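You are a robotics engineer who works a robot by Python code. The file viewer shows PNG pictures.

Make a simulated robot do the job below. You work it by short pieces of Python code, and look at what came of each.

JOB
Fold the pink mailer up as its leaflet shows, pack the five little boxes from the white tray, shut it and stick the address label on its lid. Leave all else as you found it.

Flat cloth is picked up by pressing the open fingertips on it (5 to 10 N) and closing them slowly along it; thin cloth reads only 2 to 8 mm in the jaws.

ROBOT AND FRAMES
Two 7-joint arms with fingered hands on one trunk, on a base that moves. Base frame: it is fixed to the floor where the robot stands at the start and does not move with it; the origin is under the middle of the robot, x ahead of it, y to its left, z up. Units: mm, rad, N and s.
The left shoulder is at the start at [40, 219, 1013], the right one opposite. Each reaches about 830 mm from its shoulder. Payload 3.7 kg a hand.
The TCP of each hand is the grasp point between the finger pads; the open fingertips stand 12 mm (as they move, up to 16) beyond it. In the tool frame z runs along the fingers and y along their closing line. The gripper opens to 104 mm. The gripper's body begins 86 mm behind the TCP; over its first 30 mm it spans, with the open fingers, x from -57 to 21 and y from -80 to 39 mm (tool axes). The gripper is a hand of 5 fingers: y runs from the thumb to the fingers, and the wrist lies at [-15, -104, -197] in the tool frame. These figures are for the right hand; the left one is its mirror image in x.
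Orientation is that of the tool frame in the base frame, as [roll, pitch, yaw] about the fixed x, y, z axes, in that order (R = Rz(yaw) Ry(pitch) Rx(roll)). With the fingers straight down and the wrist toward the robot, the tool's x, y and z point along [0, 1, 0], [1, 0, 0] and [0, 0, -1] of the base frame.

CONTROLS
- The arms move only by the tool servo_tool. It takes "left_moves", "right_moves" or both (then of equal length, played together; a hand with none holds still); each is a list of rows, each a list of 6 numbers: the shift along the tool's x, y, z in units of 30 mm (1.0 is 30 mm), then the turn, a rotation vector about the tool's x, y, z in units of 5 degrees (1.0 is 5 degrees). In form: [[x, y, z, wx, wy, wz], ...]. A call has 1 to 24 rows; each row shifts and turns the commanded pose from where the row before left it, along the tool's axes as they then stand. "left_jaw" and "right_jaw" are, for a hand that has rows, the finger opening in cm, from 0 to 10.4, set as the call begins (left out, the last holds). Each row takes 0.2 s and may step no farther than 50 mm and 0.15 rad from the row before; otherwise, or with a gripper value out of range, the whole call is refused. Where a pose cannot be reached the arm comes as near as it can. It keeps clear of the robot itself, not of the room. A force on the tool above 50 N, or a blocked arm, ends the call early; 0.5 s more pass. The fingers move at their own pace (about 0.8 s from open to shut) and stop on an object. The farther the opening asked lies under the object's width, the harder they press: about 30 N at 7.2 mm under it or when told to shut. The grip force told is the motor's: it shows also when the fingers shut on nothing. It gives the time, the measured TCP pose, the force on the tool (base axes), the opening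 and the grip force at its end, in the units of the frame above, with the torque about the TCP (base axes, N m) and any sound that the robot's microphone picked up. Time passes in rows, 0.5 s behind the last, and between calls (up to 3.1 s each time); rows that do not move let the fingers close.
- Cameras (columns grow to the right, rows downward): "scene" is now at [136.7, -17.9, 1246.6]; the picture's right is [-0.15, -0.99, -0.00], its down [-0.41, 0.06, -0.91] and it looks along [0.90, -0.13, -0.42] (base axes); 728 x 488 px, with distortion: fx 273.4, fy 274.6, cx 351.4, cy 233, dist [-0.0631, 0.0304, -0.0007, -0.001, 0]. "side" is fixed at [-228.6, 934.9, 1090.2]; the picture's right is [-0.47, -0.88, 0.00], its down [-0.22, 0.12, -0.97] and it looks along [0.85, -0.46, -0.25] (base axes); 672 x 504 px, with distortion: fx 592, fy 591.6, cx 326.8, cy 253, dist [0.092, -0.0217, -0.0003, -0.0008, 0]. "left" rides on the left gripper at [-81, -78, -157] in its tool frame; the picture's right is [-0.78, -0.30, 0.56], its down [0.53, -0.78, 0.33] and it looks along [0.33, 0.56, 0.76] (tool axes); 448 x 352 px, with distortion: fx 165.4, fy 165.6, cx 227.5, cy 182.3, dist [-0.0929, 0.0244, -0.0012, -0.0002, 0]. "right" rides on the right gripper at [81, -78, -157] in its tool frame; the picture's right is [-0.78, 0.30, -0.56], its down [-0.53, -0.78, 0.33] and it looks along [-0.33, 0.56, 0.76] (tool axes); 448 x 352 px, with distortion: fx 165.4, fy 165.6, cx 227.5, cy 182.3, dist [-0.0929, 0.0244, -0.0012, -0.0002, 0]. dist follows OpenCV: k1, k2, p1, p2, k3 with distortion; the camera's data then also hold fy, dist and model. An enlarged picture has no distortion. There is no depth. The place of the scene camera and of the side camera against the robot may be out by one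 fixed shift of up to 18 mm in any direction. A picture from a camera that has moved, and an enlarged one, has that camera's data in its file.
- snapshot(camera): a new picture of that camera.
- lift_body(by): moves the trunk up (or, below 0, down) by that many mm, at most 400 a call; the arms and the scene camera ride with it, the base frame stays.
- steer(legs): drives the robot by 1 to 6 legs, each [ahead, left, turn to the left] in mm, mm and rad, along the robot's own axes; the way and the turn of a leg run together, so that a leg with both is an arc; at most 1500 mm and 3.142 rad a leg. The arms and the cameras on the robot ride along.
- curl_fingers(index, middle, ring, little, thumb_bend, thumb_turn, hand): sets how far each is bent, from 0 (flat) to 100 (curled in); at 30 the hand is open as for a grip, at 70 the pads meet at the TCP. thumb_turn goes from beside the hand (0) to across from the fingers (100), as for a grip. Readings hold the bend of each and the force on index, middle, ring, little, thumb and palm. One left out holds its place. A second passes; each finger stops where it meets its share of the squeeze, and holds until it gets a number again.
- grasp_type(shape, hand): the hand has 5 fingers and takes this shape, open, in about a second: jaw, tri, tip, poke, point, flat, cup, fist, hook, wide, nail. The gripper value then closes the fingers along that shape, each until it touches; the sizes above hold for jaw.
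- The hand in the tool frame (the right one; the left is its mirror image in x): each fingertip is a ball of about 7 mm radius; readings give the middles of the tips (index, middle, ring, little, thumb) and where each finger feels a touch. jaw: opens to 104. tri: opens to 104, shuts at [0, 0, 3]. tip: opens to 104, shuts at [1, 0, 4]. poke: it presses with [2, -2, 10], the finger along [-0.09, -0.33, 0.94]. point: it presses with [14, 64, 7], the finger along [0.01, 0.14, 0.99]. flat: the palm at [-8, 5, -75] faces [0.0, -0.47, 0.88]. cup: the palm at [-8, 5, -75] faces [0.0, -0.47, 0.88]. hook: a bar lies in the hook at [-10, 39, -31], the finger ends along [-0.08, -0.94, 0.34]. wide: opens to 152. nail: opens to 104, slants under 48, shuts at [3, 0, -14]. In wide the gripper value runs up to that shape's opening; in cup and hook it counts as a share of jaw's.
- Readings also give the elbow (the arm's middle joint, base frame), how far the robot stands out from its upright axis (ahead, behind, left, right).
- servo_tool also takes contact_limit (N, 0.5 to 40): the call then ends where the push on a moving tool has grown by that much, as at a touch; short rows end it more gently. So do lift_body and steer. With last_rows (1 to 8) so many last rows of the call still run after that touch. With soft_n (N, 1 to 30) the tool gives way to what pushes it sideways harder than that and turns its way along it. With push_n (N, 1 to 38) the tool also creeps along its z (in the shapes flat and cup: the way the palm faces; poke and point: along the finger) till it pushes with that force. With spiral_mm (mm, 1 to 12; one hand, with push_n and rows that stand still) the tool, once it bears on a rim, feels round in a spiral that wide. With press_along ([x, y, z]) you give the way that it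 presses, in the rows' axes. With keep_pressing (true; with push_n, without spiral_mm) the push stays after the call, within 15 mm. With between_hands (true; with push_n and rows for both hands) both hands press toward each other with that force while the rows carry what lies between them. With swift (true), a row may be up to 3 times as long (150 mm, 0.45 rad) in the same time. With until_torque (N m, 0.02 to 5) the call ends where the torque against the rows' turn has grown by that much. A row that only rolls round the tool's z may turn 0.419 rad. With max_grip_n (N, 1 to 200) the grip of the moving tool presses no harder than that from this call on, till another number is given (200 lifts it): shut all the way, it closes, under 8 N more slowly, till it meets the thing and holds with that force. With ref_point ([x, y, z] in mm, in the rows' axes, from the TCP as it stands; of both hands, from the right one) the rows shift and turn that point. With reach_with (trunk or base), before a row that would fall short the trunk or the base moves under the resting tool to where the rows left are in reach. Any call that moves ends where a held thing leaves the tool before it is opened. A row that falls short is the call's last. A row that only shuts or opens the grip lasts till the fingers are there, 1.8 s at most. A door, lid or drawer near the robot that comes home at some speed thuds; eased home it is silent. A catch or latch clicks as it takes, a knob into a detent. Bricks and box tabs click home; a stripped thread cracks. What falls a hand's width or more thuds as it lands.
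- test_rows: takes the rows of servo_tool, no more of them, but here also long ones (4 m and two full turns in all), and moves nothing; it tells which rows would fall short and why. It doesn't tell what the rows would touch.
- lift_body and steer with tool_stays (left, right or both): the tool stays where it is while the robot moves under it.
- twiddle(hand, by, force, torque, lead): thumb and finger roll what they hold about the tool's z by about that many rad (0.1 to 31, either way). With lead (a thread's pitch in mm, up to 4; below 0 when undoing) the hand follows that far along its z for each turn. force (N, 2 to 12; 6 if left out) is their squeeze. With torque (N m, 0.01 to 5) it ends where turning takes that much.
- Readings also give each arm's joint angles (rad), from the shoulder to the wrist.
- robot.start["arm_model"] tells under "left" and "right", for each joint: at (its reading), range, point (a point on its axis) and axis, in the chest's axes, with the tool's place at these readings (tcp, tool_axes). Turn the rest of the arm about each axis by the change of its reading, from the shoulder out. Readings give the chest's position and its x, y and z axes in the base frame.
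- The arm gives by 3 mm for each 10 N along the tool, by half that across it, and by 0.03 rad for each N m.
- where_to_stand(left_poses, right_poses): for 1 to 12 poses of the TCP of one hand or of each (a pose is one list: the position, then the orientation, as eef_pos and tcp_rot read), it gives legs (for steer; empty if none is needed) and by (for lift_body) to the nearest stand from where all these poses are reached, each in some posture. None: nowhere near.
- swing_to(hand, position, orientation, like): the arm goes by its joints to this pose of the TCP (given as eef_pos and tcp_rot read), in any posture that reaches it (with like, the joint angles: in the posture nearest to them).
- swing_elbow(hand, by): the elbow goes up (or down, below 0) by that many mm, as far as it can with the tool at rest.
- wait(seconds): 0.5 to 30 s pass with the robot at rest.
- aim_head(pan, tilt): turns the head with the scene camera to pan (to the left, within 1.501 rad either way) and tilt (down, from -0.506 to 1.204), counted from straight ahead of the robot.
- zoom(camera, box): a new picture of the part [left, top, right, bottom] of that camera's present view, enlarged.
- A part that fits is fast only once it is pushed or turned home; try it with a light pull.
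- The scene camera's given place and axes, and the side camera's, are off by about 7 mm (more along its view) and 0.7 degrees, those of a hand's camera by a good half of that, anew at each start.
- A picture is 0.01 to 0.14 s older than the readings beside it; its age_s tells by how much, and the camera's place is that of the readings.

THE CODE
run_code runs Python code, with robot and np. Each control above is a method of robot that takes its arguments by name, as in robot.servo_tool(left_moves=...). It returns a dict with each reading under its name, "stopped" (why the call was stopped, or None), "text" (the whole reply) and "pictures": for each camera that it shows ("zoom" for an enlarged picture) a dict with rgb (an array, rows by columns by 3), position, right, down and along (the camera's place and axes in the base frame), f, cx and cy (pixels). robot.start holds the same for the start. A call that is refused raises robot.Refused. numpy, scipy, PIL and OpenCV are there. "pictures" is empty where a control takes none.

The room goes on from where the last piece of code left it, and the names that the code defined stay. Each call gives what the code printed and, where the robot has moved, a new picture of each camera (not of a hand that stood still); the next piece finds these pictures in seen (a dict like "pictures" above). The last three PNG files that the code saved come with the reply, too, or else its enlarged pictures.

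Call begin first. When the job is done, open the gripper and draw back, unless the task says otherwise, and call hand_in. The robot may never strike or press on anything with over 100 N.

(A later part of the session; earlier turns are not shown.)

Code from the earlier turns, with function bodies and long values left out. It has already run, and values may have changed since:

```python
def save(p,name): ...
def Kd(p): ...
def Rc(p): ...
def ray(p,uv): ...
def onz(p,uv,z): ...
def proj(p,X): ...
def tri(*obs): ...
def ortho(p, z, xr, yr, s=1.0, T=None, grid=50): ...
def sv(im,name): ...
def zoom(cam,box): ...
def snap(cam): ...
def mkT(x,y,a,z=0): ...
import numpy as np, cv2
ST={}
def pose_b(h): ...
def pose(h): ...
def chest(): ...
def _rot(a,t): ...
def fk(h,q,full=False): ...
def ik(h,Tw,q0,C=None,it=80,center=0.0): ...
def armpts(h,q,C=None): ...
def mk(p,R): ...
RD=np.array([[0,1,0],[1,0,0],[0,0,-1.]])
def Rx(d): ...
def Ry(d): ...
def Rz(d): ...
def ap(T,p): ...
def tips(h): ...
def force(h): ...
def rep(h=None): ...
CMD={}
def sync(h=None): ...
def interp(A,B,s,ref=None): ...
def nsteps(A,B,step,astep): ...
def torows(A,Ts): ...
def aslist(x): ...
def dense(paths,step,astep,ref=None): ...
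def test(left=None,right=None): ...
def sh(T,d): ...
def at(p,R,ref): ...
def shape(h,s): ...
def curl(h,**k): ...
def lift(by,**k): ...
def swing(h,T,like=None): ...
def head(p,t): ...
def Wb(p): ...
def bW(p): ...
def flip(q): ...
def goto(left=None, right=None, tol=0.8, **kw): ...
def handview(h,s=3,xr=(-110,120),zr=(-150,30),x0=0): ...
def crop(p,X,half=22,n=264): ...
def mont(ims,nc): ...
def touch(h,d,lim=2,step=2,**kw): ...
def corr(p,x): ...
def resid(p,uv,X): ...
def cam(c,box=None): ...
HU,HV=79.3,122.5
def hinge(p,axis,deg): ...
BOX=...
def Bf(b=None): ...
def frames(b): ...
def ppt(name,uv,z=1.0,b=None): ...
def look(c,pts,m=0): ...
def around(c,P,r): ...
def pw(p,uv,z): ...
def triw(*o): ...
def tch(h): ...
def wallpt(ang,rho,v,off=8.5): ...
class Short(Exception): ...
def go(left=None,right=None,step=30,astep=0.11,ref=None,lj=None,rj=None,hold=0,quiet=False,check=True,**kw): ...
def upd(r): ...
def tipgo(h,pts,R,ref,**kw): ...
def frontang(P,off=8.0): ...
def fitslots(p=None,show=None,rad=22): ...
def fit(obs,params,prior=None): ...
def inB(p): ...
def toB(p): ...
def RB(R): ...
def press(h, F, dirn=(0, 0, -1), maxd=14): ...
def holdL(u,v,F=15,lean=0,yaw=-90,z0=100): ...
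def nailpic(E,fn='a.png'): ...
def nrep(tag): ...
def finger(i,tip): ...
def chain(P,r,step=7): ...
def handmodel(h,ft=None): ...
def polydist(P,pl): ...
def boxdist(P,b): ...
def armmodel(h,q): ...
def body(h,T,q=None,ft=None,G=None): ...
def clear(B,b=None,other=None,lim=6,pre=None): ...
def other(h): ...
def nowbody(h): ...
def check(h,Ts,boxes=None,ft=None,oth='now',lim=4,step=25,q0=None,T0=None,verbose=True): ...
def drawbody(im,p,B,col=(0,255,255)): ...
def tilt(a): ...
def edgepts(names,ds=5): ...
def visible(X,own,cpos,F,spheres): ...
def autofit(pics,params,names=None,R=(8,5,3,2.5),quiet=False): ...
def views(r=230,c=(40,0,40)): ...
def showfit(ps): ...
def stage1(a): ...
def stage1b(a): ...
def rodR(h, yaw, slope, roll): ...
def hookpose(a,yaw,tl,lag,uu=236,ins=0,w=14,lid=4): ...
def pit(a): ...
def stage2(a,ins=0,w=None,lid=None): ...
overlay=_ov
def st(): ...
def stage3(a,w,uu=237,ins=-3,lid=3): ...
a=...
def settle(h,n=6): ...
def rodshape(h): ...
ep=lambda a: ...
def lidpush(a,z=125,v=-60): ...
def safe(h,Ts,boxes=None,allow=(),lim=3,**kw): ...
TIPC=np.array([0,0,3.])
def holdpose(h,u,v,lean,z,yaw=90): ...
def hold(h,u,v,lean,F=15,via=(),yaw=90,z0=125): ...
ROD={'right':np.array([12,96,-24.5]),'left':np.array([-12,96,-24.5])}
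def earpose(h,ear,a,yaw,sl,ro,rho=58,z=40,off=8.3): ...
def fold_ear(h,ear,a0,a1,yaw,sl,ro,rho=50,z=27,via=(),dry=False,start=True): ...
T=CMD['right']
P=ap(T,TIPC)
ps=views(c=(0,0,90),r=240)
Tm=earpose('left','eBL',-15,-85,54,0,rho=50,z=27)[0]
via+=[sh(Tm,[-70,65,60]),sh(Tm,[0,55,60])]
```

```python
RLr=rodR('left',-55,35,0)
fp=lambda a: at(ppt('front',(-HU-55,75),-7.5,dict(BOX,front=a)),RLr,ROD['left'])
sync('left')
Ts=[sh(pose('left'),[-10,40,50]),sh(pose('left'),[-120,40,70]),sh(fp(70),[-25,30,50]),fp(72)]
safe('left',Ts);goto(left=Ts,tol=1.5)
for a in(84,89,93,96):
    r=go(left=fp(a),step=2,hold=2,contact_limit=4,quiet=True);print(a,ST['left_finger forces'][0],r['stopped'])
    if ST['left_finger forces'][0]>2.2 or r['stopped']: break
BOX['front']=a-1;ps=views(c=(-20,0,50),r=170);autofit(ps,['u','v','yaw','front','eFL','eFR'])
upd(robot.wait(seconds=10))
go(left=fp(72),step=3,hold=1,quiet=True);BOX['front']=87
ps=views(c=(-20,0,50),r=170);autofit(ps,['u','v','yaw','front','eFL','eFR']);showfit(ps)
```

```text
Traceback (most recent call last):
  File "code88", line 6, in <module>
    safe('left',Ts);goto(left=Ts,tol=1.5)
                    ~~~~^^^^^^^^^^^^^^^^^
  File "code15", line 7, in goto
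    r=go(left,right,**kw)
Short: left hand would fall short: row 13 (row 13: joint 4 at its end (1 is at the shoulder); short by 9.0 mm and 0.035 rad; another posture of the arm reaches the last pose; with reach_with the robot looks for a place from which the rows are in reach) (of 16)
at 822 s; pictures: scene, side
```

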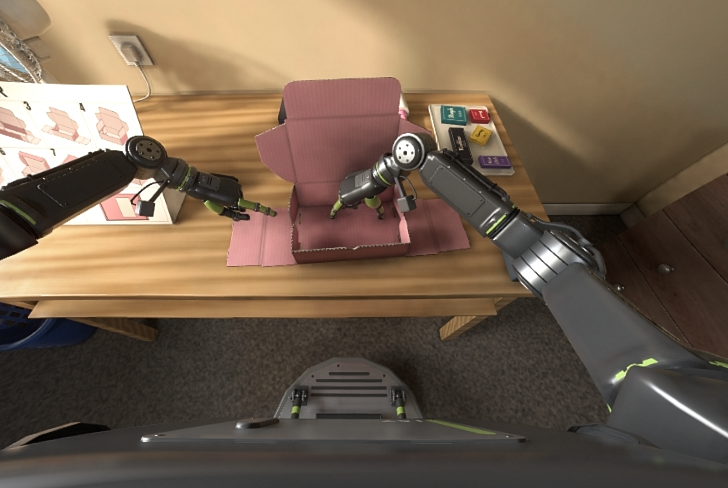

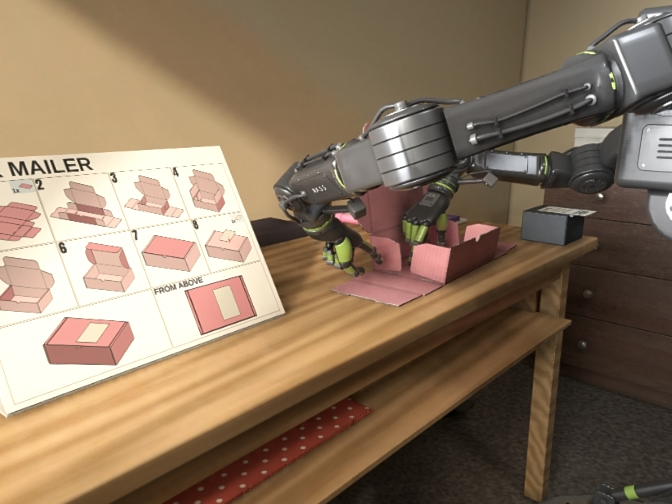

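```python
RLr=rodR('left',-70,35,0)
fp=lambda a: at(ppt('front',(-HU-55,85),-7.5,dict(BOX,front=a)),RLr,ROD['left'])
sync('left')
Ts=[sh(pose('left'),[-10,30,50]),sh(pose('left'),[-110,20,50]),sh(fp(72),[-8,45,20]),fp(72)]
safe('left',Ts);goto(left=Ts,tol=1.5)
for a in(84,89,93,96):
    r=go(left=fp(a),step=2,hold=2,contact_limit=4,quiet=True);print(a,ST['left_finger forces'][0],r['stopped'])
    if ST['left_finger forces'][0]>2.2 or r['stopped']: break
BOX['front']=a-1;ps=views(c=(-20,0,50),r=170);autofit(ps,['u','v','yaw','front','eFL','eFR'])
upd(robot.wait(seconds=10))
go(left=fp(72),step=3,hold=1,quiet=True);BOX['front']=87
ps=views(c=(-20,0,50),r=170);autofit(ps,['u','v','yaw','front','eFL','eFR']);showfit(ps)
```

```text
84 0.1 None
89 0.4 None
93 0.7 None
96 2.6 None
fit {'u': 21.4, 'v': -0.5, 'yaw': 5.0, 'front': 91.7, 'eFL': 93.5, 'eFR': 91.5} n 442 med 0.38
fit {'u': 21.4, 'v': -0.5, 'yaw': 4.9, 'front': 91.0, 'eFL': 93.6, 'eFR': 91.4} n 443 med 0.41
at 852 s; pictures: scene, left, side, a.png, b.png
```

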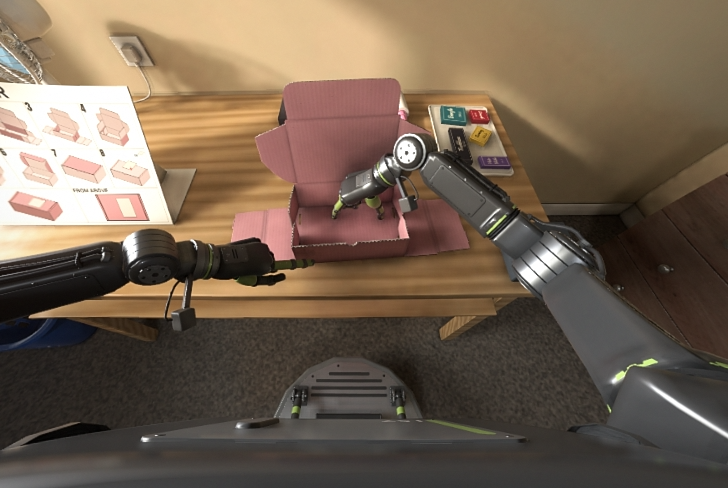

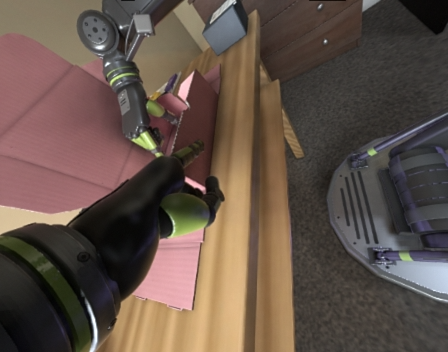

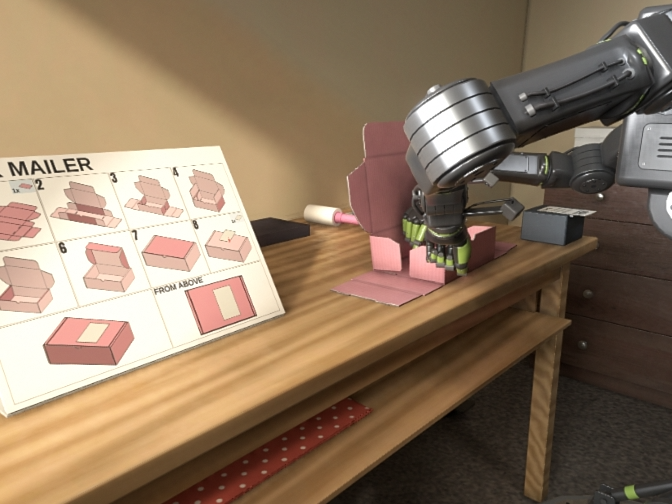

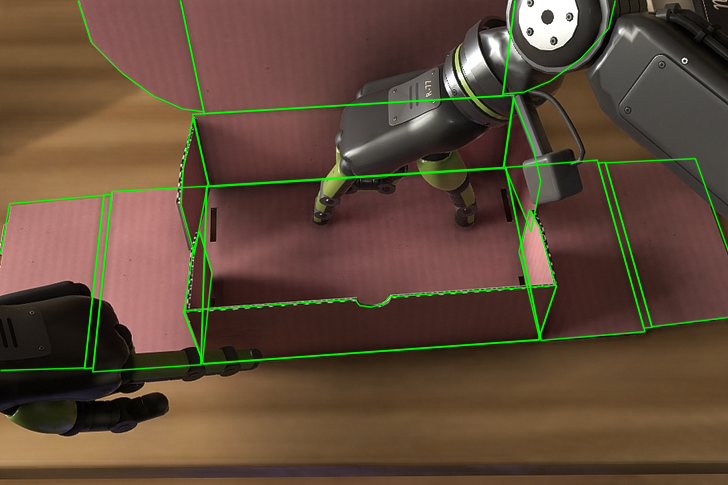

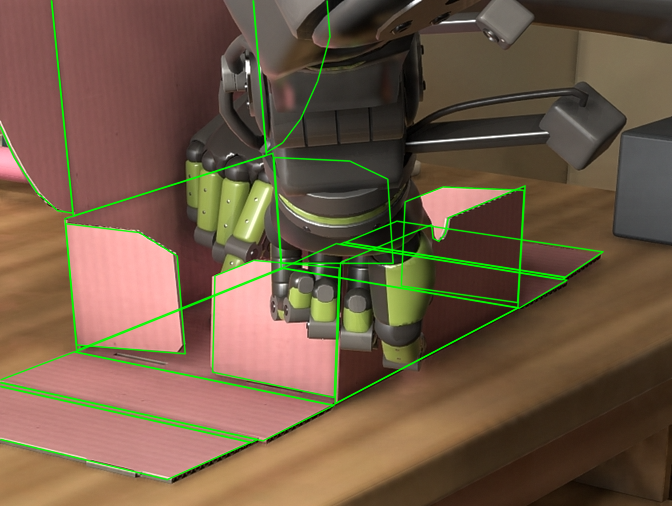

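```python
sync('left')
Ts=[sh(pose('left'),[-5,50,40]),mk(inB([-45,270,120]),RB(Rz(-85)@Ry(-15)@RD))]
safe('left',Ts);go(left=Ts,step=15,quiet=True)
def hookshape(h):
    shape(h,'tip');shape(h,'nail');sync(h);go(**{h:CMD[h],h[0]+'j':46},hold=5,quiet=True)
    curl(h,index=0,middle=0,ring=0,little=0);upd(robot.wait(seconds=2));settle(h);print(h,ST[h+'_fingertips']);return np.array(ST[h+'_fingertips'][4])
thL=hookshape('left')
T=pose('right');sync('right')
Ts=[sh(T,[0,0,12]),sh(T,[-25,0,25]),sh(T,[-40,0,115])]
go(right=Ts,step=12,quiet=True)
shape('right','tri');sync('right');go(right=CMD['right'],rj=45,hold=5,quiet=True);settle('right');print(ST['right_fingertips'])
ps=views(c=(0,0,90),r=240);autofit(ps,['u','v','yaw','back','lid','front'])
RP=RB(Rx(4)@Ry(3)@RD);TP=mk(inB([-79.2,-27,62]),RP)
pathP=[mk(inB([-50,-35,135]),RB(Rz(40)@RD)),sh(TP,[0,0,40]),TP]
q,_=check('right',pathP)
check('right',[pit(a)@TP for a in(5,10,15)],[dict(BOX,pitch=a) for a in(5,10,15)],q0=q,T0=TP)
RH=RB(Rz(-90)@Ry(-24)@RD)
Tw=at(inB([-45,296,17]),RH,thL);Tu=at(inB([-45,267,17]),RH,thL)
check('left',[sh(Tw,[0,0,50]),Tw,Tu],[dict(BOX,pitch=0)]*2+[dict(BOX,pitch=15)],oth=body('right',pit(15)@TP,q));
```

```text
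left [[-12.0, 96.1, -22.7], [10.7, 69.0, -7.7], [29.7, 62.1, -11.9], [45.7, 50.1, -27.9], [-0.9, -29.6, -14.1]]
[[8.3, 28.8, 3.2], [-8.9, 29.5, 3.3], [-24.4, -6.7, -54.7], [-36.9, -8.7, -62.0], [-0.5, -31.2, 2.8]]
fit {'u': 21.5, 'v': -0.3, 'yaw': 5.0, 'back': 82.8, 'lid': -1.9, 'front': 91.1} n 704 med 0.43
0 q [ 0.83  0.53 -0.89  2.12  0.83 -1.47  0.41] margin 0.39  {}
1 q [ 0.7   0.37 -0.98  2.22  0.37 -1.85  1.11] margin 0.16  {}
2 q [ 0.63  0.41 -1.04  2.17  0.29 -1.73  1.11] margin 0.22  {}
0 q [ 0.68  0.37 -0.98  2.12  0.42 -1.8   1.08] margin 0.21  {}
1 q [ 0.74  0.33 -0.92  2.04  0.54 -1.86  1.05] margin 0.15  {}
2 q [ 0.79  0.29 -0.87  1.96  0.63 -1.91  1.02] margin 0.09  {}
0 q [ 0.89  1.24 -1.28  1.59  2.52 -1.03 -1.69] margin 0.34  {}
1 q [ 0.81  1.16 -1.3   1.48  2.54 -1.01 -1.81] margin 0.32  {'thumb/table': 0.7}
2 q [ 0.82  1.13 -1.31  1.53  2.5  -0.94 -1.76] margin 0.34  {'thumb/iL': -3.7, 'thumb/table': 0.7}
at 877 s; pictures: scene, right, left, side, 952_zoom.png, 954_zoom.png
```

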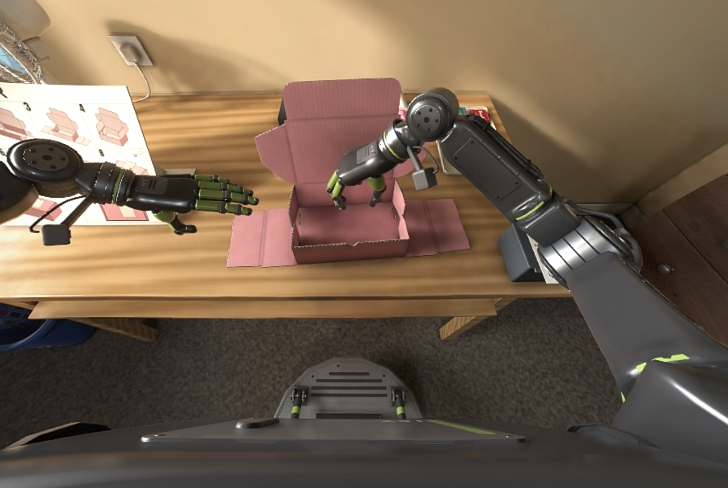

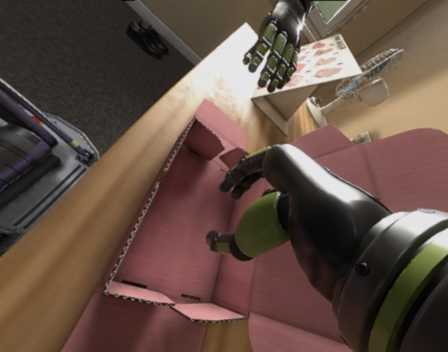

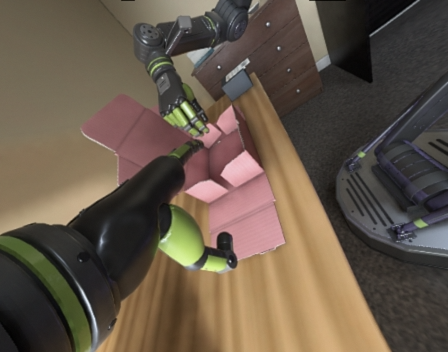

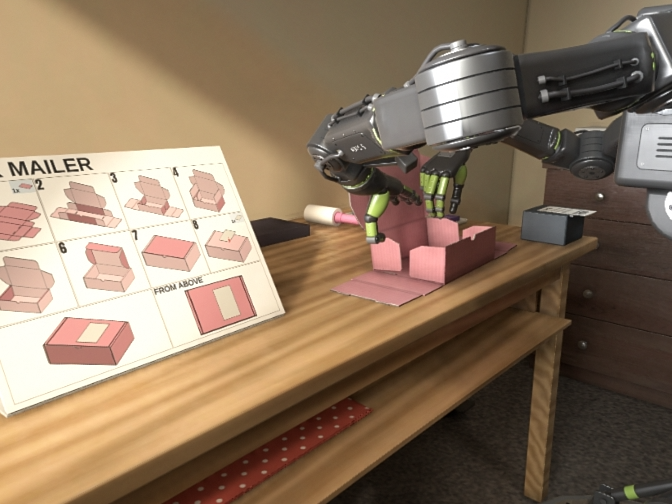

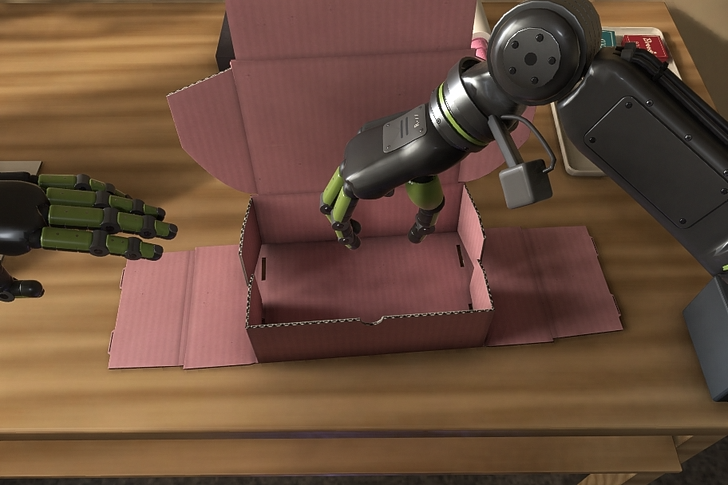

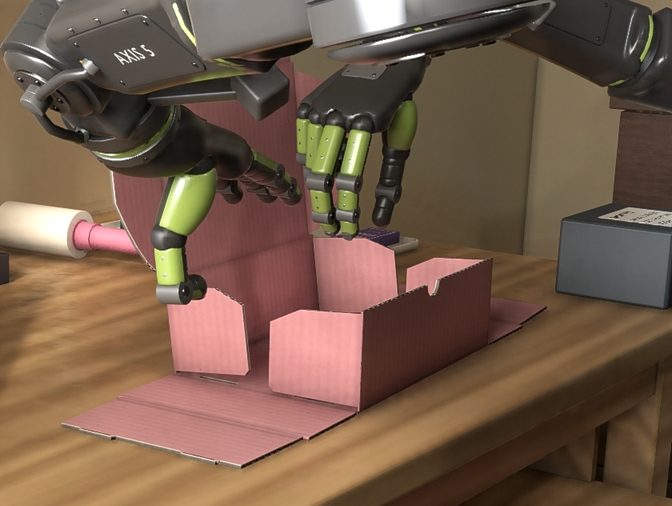

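```python
curl('left',index=0,middle=0,ring=0,little=0);settle('left');print(ST['left_fingertips'])
thL=np.array(ST['left_fingertips'][4])
RH=RB(Rz(-90)@Ry(-18)@RD)
Tw=at(inB([-42,298,16.5]),RH,thL);Tu=at(inB([-42,267,16.5]),RH,thL)
check('left',[sh(Tw,[0,0,50]),Tw,Tu],[dict(BOX,pitch=0),dict(BOX,pitch=16),dict(BOX,pitch=16)],oth=body('right',pit(16)@TP,q));
goto(right=pathP[:2],tol=1.5);goto(right=TP);print(toB(tips('right')))
goto(left=[sh(Tw,[0,0,50]),Tw],tol=1.2);print(toB(tips('left')))
sync('right');go(right=CMD['right'],rj=0,hold=6,max_grip_n=8,quiet=True);rep('right')
TP=CMD['right'].copy()
go(right=[pit(a)@TP for a in(4,8,12,16)],step=4,hold=2);rep()
BOX['pitch']=16;BOX['back']=80
ps=views(c=(0,60,70),r=240);autofit(ps,['u','v','yaw','back','pitch','front','oL','roll']);showfit(ps)
print(toB(ppt('iL',(-45,278),0)))
```

```text
[[-12.0, 96.1, -24.4], [10.8, 104.9, -19.0], [31.5, 98.0, -24.3], [51.0, 70.8, -31.5], [-0.4, -31.0, -15.1]]
0 q [ 0.93  1.23 -1.3   1.63  2.38 -1.   -1.57] margin 0.48  {}
1 q [ 0.85  1.17 -1.32  1.53  2.4  -0.96 -1.69] margin 0.46  {'thumb/table': 2.3}
2 q [ 0.87  1.13 -1.34  1.58  2.35 -0.89 -1.61] margin 0.49  {'thumb/table': 2.3, 'thumb/iL': 2.9}
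[[ -48.49  -21.89   56.29]
 [ -47.94  -39.04   54.99]
 [ -80.84  -58.31  113.81]
 [ -82.52  -71.27  120.35]
 [-108.44  -30.43   59.6 ]]
[[-53.85 182.24  64.3 ]
 [-31.08 172.16  61.72]
 [-10.35 180.29  64.6 ]
 [  9.22 208.34  63.15]
 [-42.14 300.53  16.91]]
t 891.8 stopped: None
  right pos [-52.7 -36.9  60.8] F [ 0.4 -0.1  0. ] w 0.3 ff [4.7, 3.2, 0.0, 0.0, 7.9, 0.0] q [ 0.64  0.4  -1.03  2.17  0.3  -1.74  1.11]
t 894.7 stopped: None
  left pos [-43.4 261.8  11.9] F [ 0.3  0.2 -0.2] w 112.3 ff [0.0, 0.1, 0.1, 0.1, 0.0, 0.0] q [ 0.92  1.18 -1.4   1.54  2.43 -0.95 -1.7 ]
  right pos [-29.1 -33.4 101.9] F [-0.6  1.6 -0.3] w 0.3 ff [4.9, 3.5, 0.1, 0.1, 8.1, 0.0] q [ 0.88  0.34 -0.95  1.94  0.75 -1.88  1.09]
fit {'u': 20.3, 'v': 0.2, 'yaw': 5.3, 'back': 83.6, 'pitch': 16.6, 'front': 88.6, 'oL': 0.2, 'roll': 0.2} n 452 med 0.47
[-39.67 278.01  36.01]
at 895 s; pictures: scene, right, left, side, a.png, b.png
```

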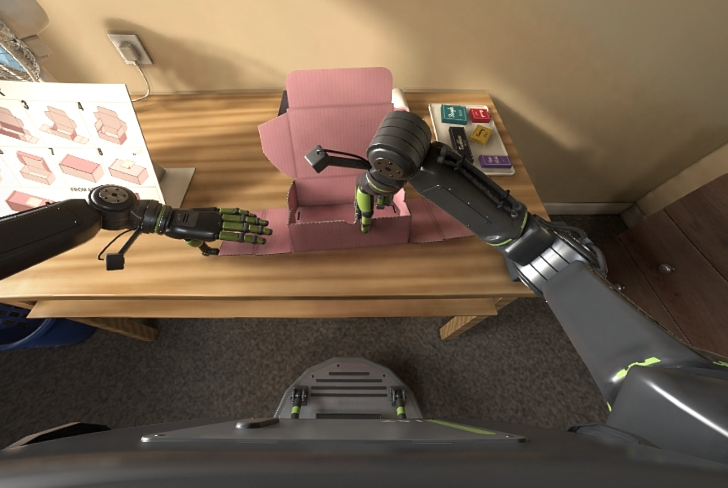

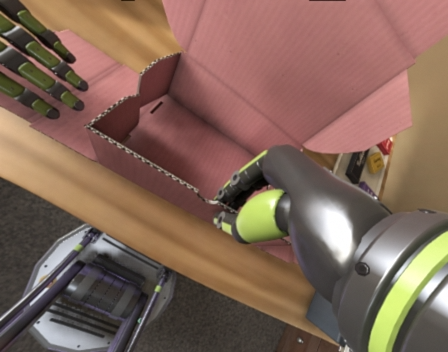

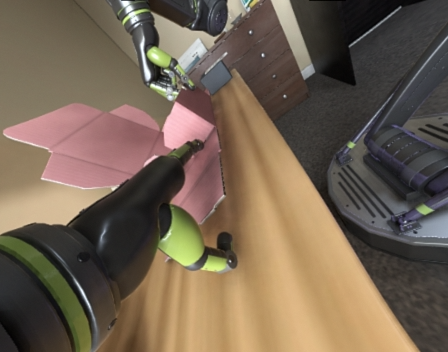

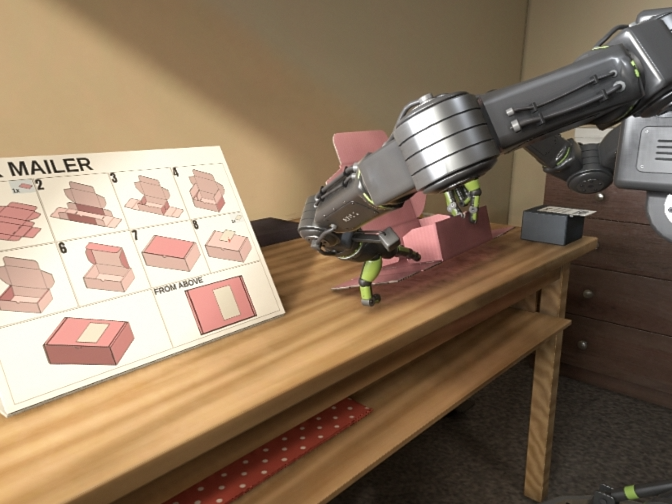

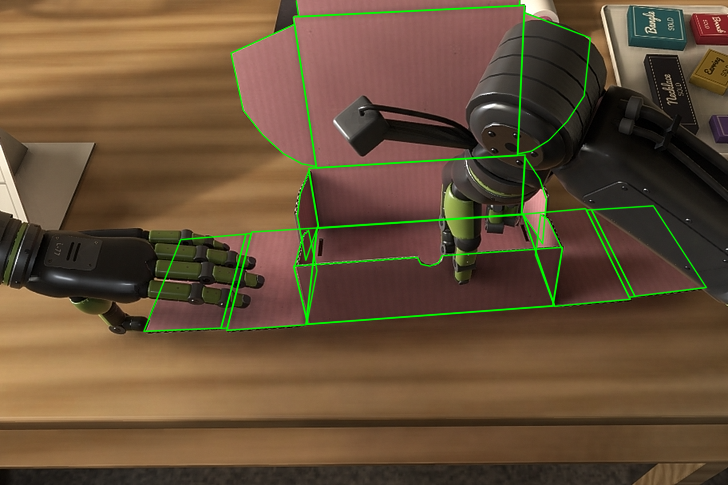

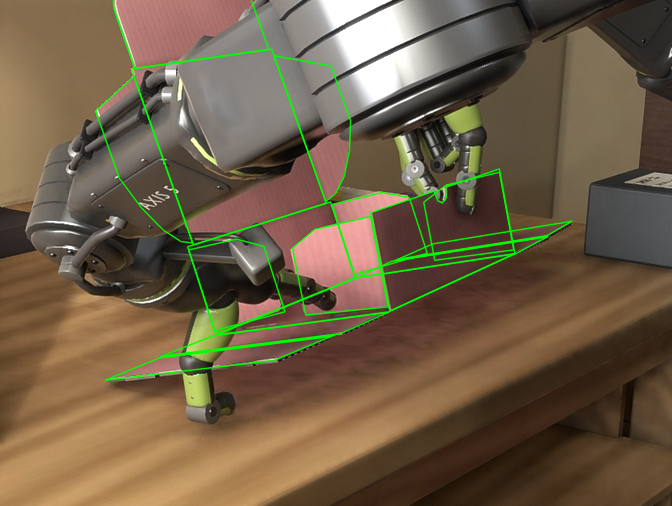

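```python
sync('left')
r=go(left=[at(inB([-18,298,16]),RH,thL),at(inB([-18,266.5,16]),RH,thL)],step=3,hold=2,contact_limit=2.5);rep('left');print(toB(tips('left')[4]),tch('left'))
go(right=[pit(a)@TP for a in(12,8,5,3,1.5)],step=3,hold=2);rep();print(tch('left'))
go(right=CMD['right'],rj=45,hold=5,quiet=True)
go(right=sh(CMD['right'],[0,0,50]),step=8,quiet=True);rep()
BOX.update(pitch=0,rollR=2.5)
ps=views(c=(0,60,70),r=240);autofit(ps,['u','v','yaw','back','pitch','front','oL','rollR']);showfit(ps)
```

```text
t 899.1 stopped: None
  left pos [-19.4 230.3  11.1] F [-0.7 -0.1 -0.2] w 112.3 ff [0.0, 0.0, 0.0, 0.1, 0.1, 0.1] q [ 0.94  1.09 -1.38  1.5   2.39 -0.93 -1.64]
[-18.42 267.    15.66] None
t 902.6 stopped: None
  left pos [-19.4 230.6  10.9] F [-0.2  0.5 -0.5] w 112.4 ff [0.1, 0.1, 0.1, 0.0, 0.3, 0.0] q [ 0.94  1.09 -1.38  1.5   2.39 -0.93 -1.64]
  right pos [-52.4 -35.2  64.3] F [ 0.  -0.8  0.3] w 0.3 ff [5.3, 3.3, 0.0, 0.0, 8.4, 0.0] q [ 0.8   0.46 -1.16  2.16  0.44 -1.7   1.25]
[None, None, None, None, [-0.9, -27.0, -21.0]]
t 906.8 stopped: None
  left pos [-19.4 230.6  10.9] F [-0.   0.2 -1. ] w 112.4 ff [0.0, 0.1, 0.1, 0.0, 0.5, 0.0] q [ 0.94  1.09 -1.38  1.5   2.39 -0.93 -1.64]
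  right pos [-50.7 -34.3 114.8] F [ 0.  -0.2 -0.4] w 44.4 ff [0.1, 0.0, 0.1, 0.0, 0.0, 0.1] q [ 0.88  0.43 -1.08  2.21  0.55 -1.83  1.24]
fit {'u': 21.1, 'v': 1.4, 'yaw': 5.1, 'back': 84.6, 'pitch': -0.1, 'front': 90.2, 'oL': 5.6, 'rollR': 1.2} n 483 med 0.45
at 907 s; pictures: scene, right, left, side, a.png, b.png
```

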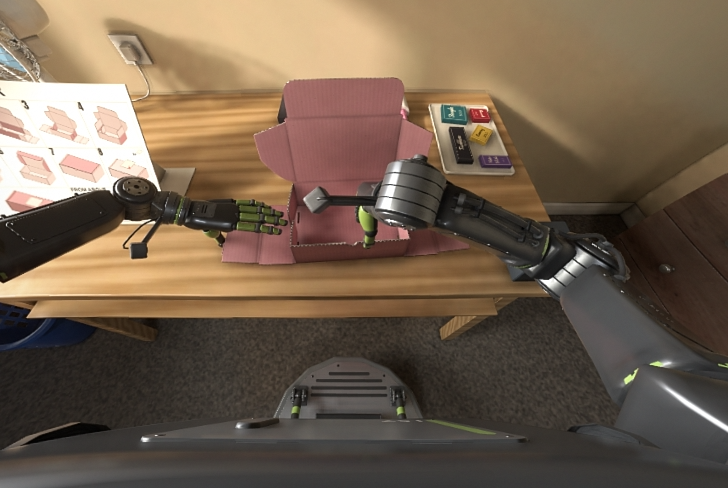

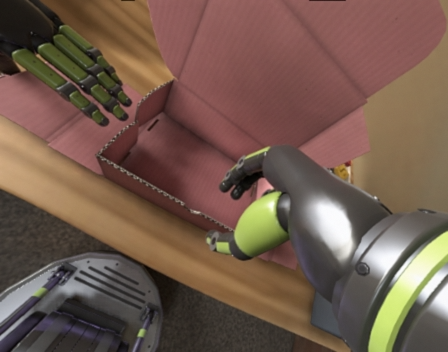

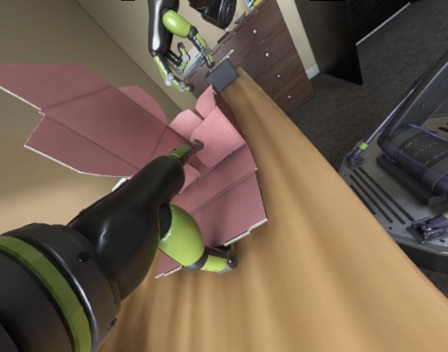

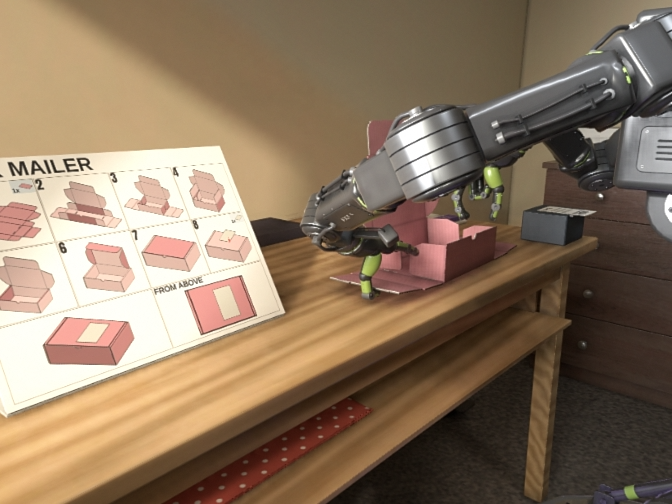

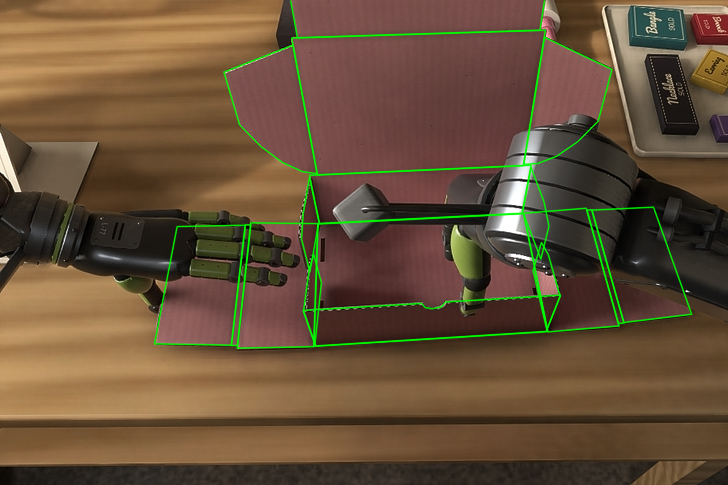

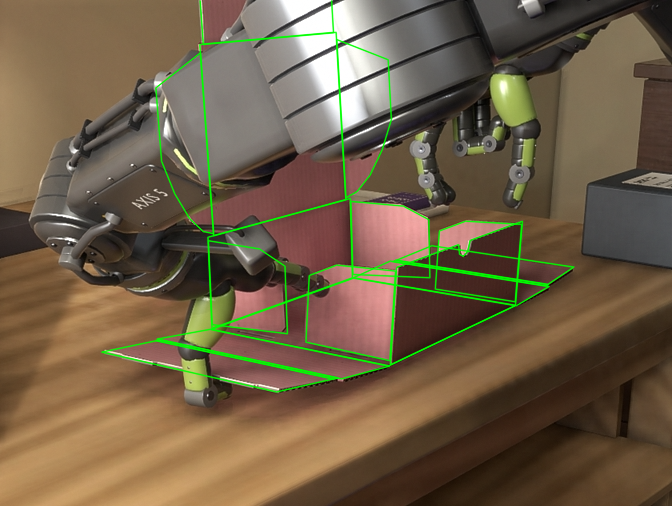

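```python
def hold(h,u,v,lean,F=15,via=(),yaw=90,z0=125,jaw=104,z1=17):
    Ts=list(via)+[holdpose(h,u,v,lean,z0,yaw),holdpose(h,u,v,lean,z1,yaw)]
    safe(h,Ts)
    goto(**{h:Ts,h[0]+'j':jaw},tol=1.5)
    touch(h,[0,0,-z1+3],lim=2,step=1);sync(h);press(h,F)
shape('right','tip');sync('right');go(right=CMD['right'],rj=76,hold=4,quiet=True);settle('right');print(ST['right_fingertips'])
hold('right',0,-48,0,F=17,via=[mk(inB([-45,-40,135]),RB(Rz(45)@RD))],jaw=76,z1=22)
BOX.update(pitch=0,rollR=0,oL=8)
ps=views(c=(0,60,70),r=240);autofit(ps,['u','v','yaw','back','front','oL','sL']);showfit(ps)
print(ap(np.linalg.inv(frames(BOX)['iL']),tips('left')[4]),ST['left_finger forces'])
def flappose(h,o,s,tl,u=-18,ins=12,ref=None,off=7.3):
    n='L' if h=='left' else 'R';sg=1 if h=='left' else -1
    b=dict(BOX,**{'o'+n:o,'s'+n:s/2,'i'+n:s/2})
    return at(ppt('i'+n,(u,sg*(278.5-ins)),-off,b),RB(Rz(-sg*90)@Ry(-tl)@RD),ST[h+'_fingertips'][4] if ref is None else ref),b
K=[(10,2,18),(20,6,18),(35,9,20),(50,10,22),(65,10,24),(80,10,26),(90,12,28),(91,35,30),(91,60,30)]
_=check('left',[flappose('left',*k,ref=thL)[0] for k in K],[flappose('left',*k)[1] for k in K],lim=6)
```

```text
[[-0.6, 45.0, 4.1], [-9.7, -4.4, -48.2], [-25.3, -7.2, -55.0], [-37.1, -8.5, -62.2], [-0.1, -45.7, 2.8]]
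press right 7.6 mm [-0.7  1.1 16.1] [5.0, 0.1, 0.0, 0.0, 11.4, 0.0] 73.8
fit {'u': 21.3, 'v': 1.4, 'yaw': 5.1, 'back': 84.6, 'front': 89.8, 'oL': 8.1, 'sL': 1.2} n 563 med 0.44
[-21.76 266.25  -7.71] [0.1, 0.0, 0.0, 0.0, 0.5, 0.1]
0 q [ 0.96  1.08 -1.39  1.5   2.38 -0.93 -1.61] margin 0.48  {'thumb/iL': 1.4, 'thumb/table': 5.9, 'wrist/leaf': 10.9, 'fore/leaf': 14.7}
1 q [ 1.01  1.11 -1.39  1.57  2.36 -0.94 -1.53] margin 0.49  {'thumb/iL': 1.3}
2 q [ 1.07  1.13 -1.37  1.64  2.36 -0.93 -1.44] margin 0.5  {'thumb/iL': 0.9}
3 q [ 1.11  1.11 -1.36  1.7   2.36 -0.91 -1.35] margin 0.5  {'thumb/iL': 0.5}
4 q [ 1.15  1.07 -1.36  1.74  2.34 -0.86 -1.27] margin 0.51  {'thumb/iL': 0.0}
5 q [ 1.17  1.   -1.36  1.77  2.32 -0.79 -1.2 ] margin 0.53  {'thumb/iL': -0.5}
6 q [ 1.16  0.95 -1.37  1.77  2.32 -0.74 -1.18] margin 0.54  {'thumb/iL': -0.8}
7 q [ 1.14  0.89 -1.37  1.76  2.31 -0.68 -1.19] margin 0.55  {'thumb/iL': -1.5}
8 q [ 1.12  0.82 -1.4   1.73  2.28 -0.64 -1.19] margin 0.57  {'thumb/iL': -1.9}
at 924 s; pictures: scene, right, side, a.png, b.png
```

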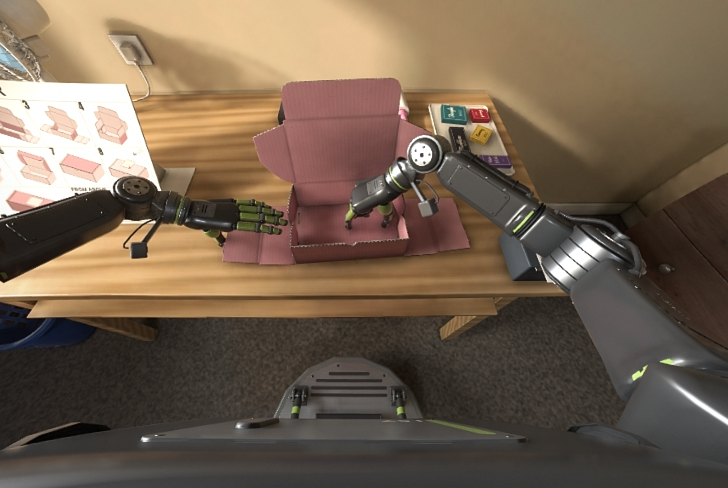

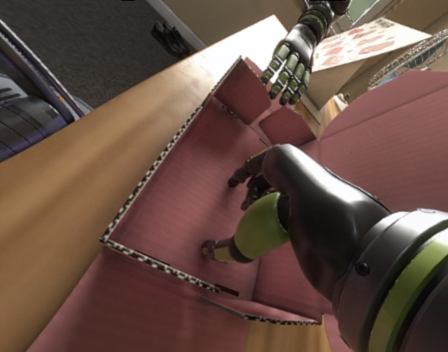

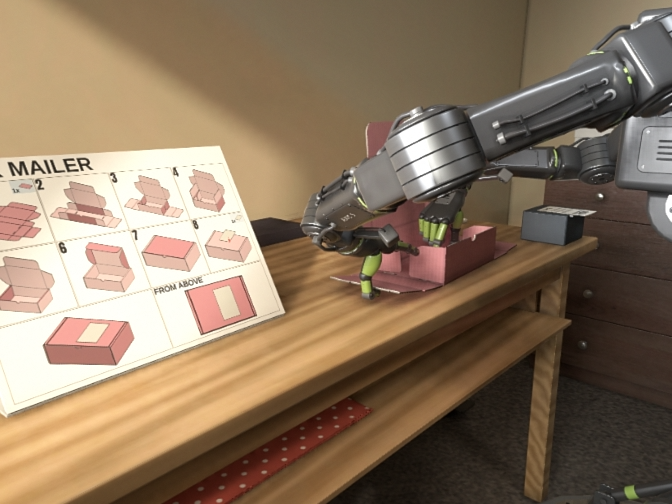

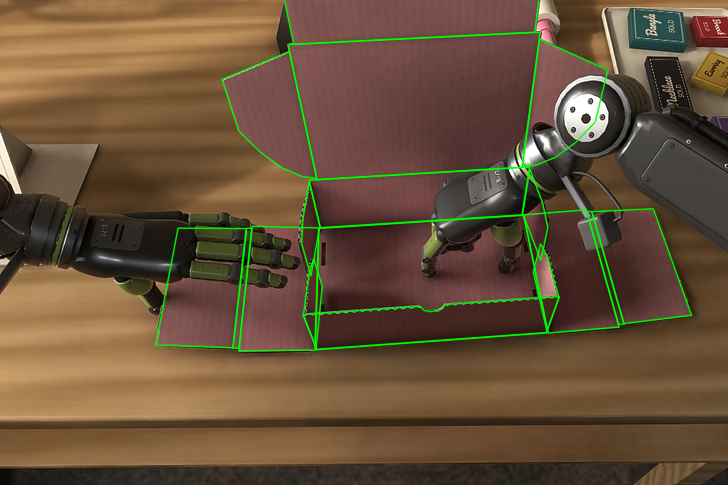

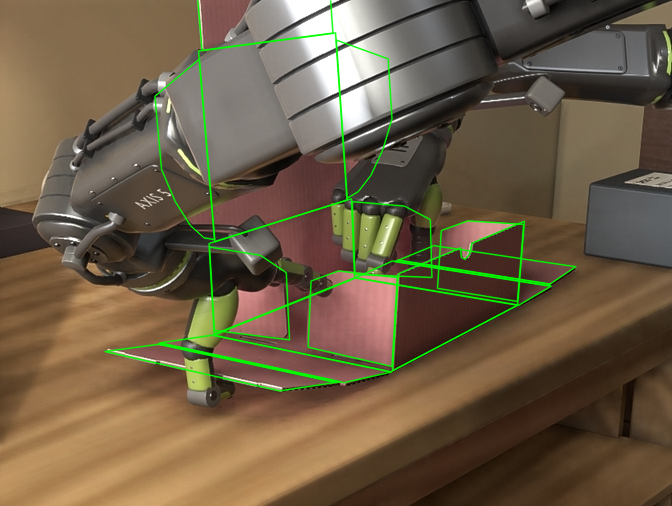

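```python
def flapfit(h,extra=()):
    n='L' if h=='left' else 'R';sg=1 if h=='left' else -1
    ps=views(c=(0,sg*110,70),r=170);autofit(ps,['u','v','yaw','o'+n,'s'+n,'i'+n]+list(extra),R=(10,7,5,3,2.5));return ps
sync('left')
for seg in([(14,3,18,-20,12),(22,6,18,-20,12),(32,8,20,-20,13)],[(44,9,21,-20,14),(56,9,23,-20,15)],[(68,9,24,-20,16),(80,9,26,-20,17)]):
    r=go(left=[flappose('left',*k,ref=thL)[0] for k in seg],step=4,hold=2,contact_limit=4,quiet=True)
    BOX.update(oL=seg[-1][0],sL=seg[-1][1]/2,iL=seg[-1][1]/2);ps=flapfit('left')
    L=ap(np.linalg.inv(frames(BOX)['iL']),tips('left')[4]);print('  ',L,ST['left_finger forces'],r['stopped'])
    if r['stopped'] or L[1]>273 or ST['left_finger forces'][4]<0.25: break
showfit(ps)
```

```text
fit {'u': 21.0, 'v': 1.4, 'yaw': 5.2, 'oL': 27.4, 'sL': 5.2, 'iL': 12.4} n 441 med 0.45
   [-19.39 265.29  -8.54] [0.0, 0.0, 0.0, 0.0, 1.0, 0.0] None
fit {'u': 21.3, 'v': 1.3, 'yaw': 5.2, 'oL': 51.9, 'sL': 9.5, 'iL': 8.1} n 415 med 0.38
   [-21.68 262.76  -8.52] [0.1, 0.0, 0.1, 0.0, 0.9, 0.0] None
fit {'u': 21.5, 'v': 1.1, 'yaw': 5.2, 'oL': 77.8, 'sL': 10.5, 'iL': 4.6} n 443 med 0.52
   [-21.5  259.7   -7.27] [0.0, 0.0, 0.0, 0.0, 0.8, 0.0] None
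at 936 s; pictures: scene, left, side, a.png, b.png
```

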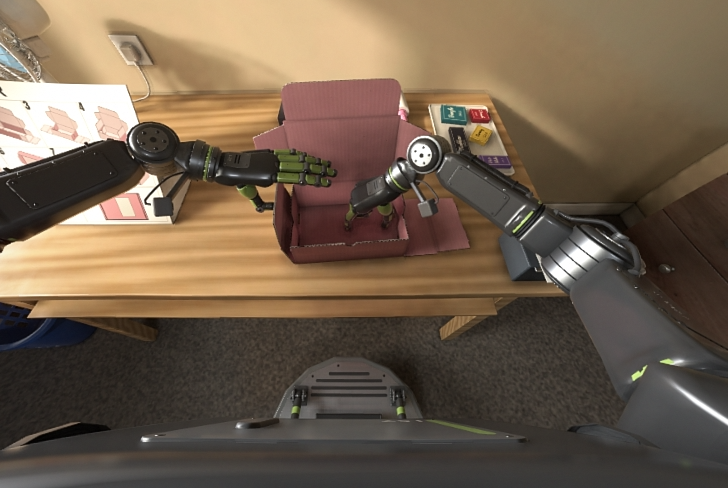

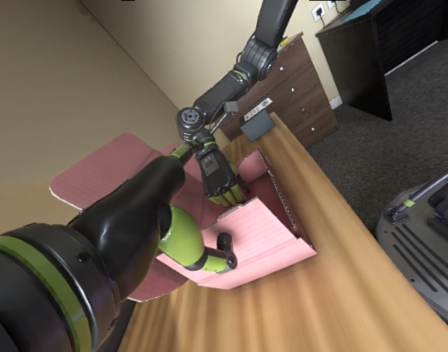

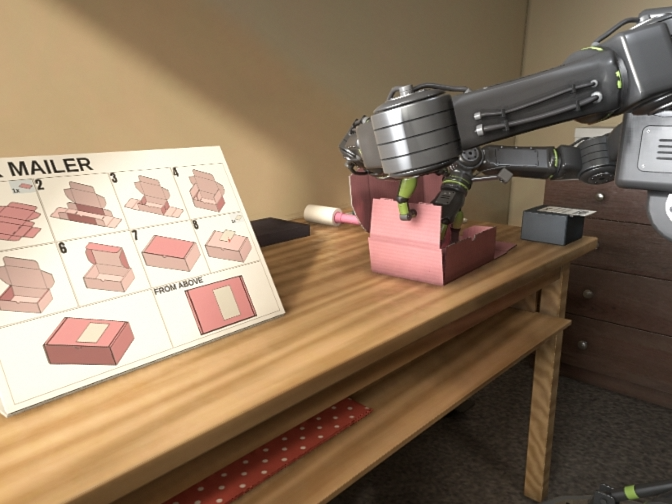

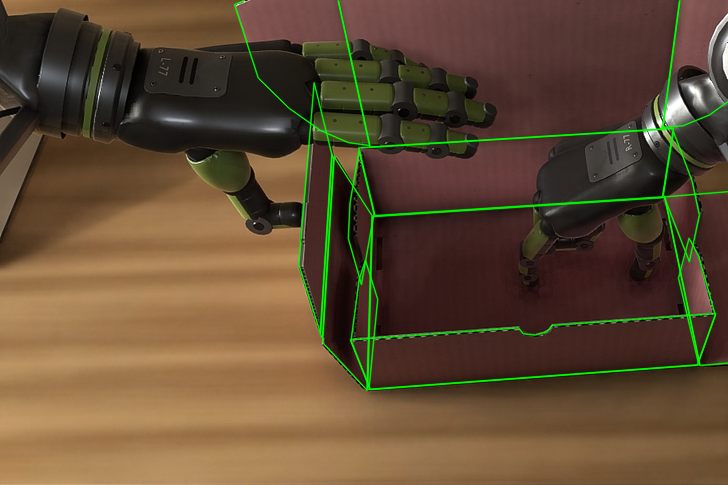

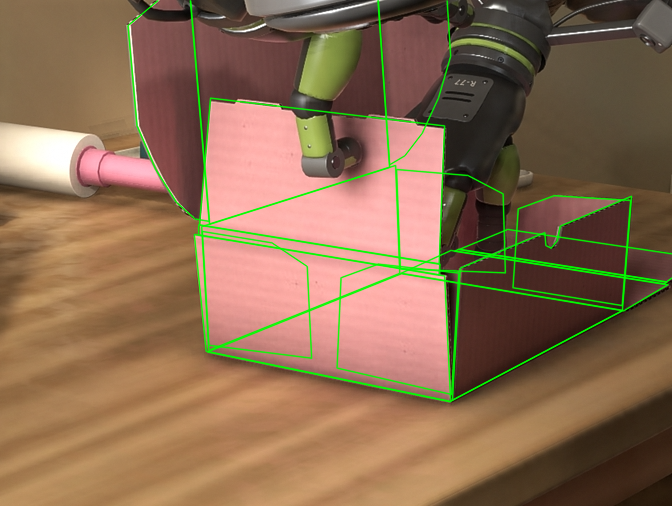

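```python
for seg in([(86,16,27,-20,17),(90,24,28,-20,17)],[(90,38,29,-20,17),(90,50,30,-20,17)],[(90,62,31,-20,17),(90,72,33,-20,17)]):
    Ts=[flappose('left',*k,ref=thL)[0] for k in seg];safe('left',Ts,[flappose('left',*k)[1] for k in seg],allow=['thumb/iL'])
    r=go(left=Ts,step=4,hold=2,contact_limit=5,quiet=True)
    BOX.update(oL=seg[-1][0],sL=seg[-1][1]/2,iL=seg[-1][1]/2,eBL=90);ps=flapfit('left')
    L=ap(np.linalg.inv(frames(BOX)['iL']),tips('left')[4]);print('  ',L,ST['left_finger forces'],r['stopped'])
    if r['stopped'] or L[1]>273 or ST['left_finger forces'][4]<0.25: break
showfit(ps);save(around('side',inB([-75,120,75]),25),'c.png')
```

```text
fit {'u': 21.5, 'v': 1.5, 'yaw': 5.2, 'oL': 90.1, 'sL': 31.0, 'iL': -5.7} n 388 med 0.46
   [-19.62 259.47  -8.35] [0.0, 0.0, 0.0, 0.0, 1.6, 0.1] None
fit {'u': 21.5, 'v': 1.3, 'yaw': 5.2, 'oL': 90.0, 'sL': 52.4, 'iL': -2.2} n 363 med 0.49
   [-23.15 260.09  -9.39] [0.1, 0.0, 0.1, 0.0, 2.1, 0.0] None
fit {'u': 21.2, 'v': 1.2, 'yaw': 5.3, 'oL': 90.1, 'sL': 61.2, 'iL': 10.3} n 360 med 0.45
   [-22.36 260.17  -7.15] [0.1, 0.0, 0.0, 0.0, 2.1, 0.0] None
at 943 s; pictures: scene, left, side, a.png, b.png, c.png
```

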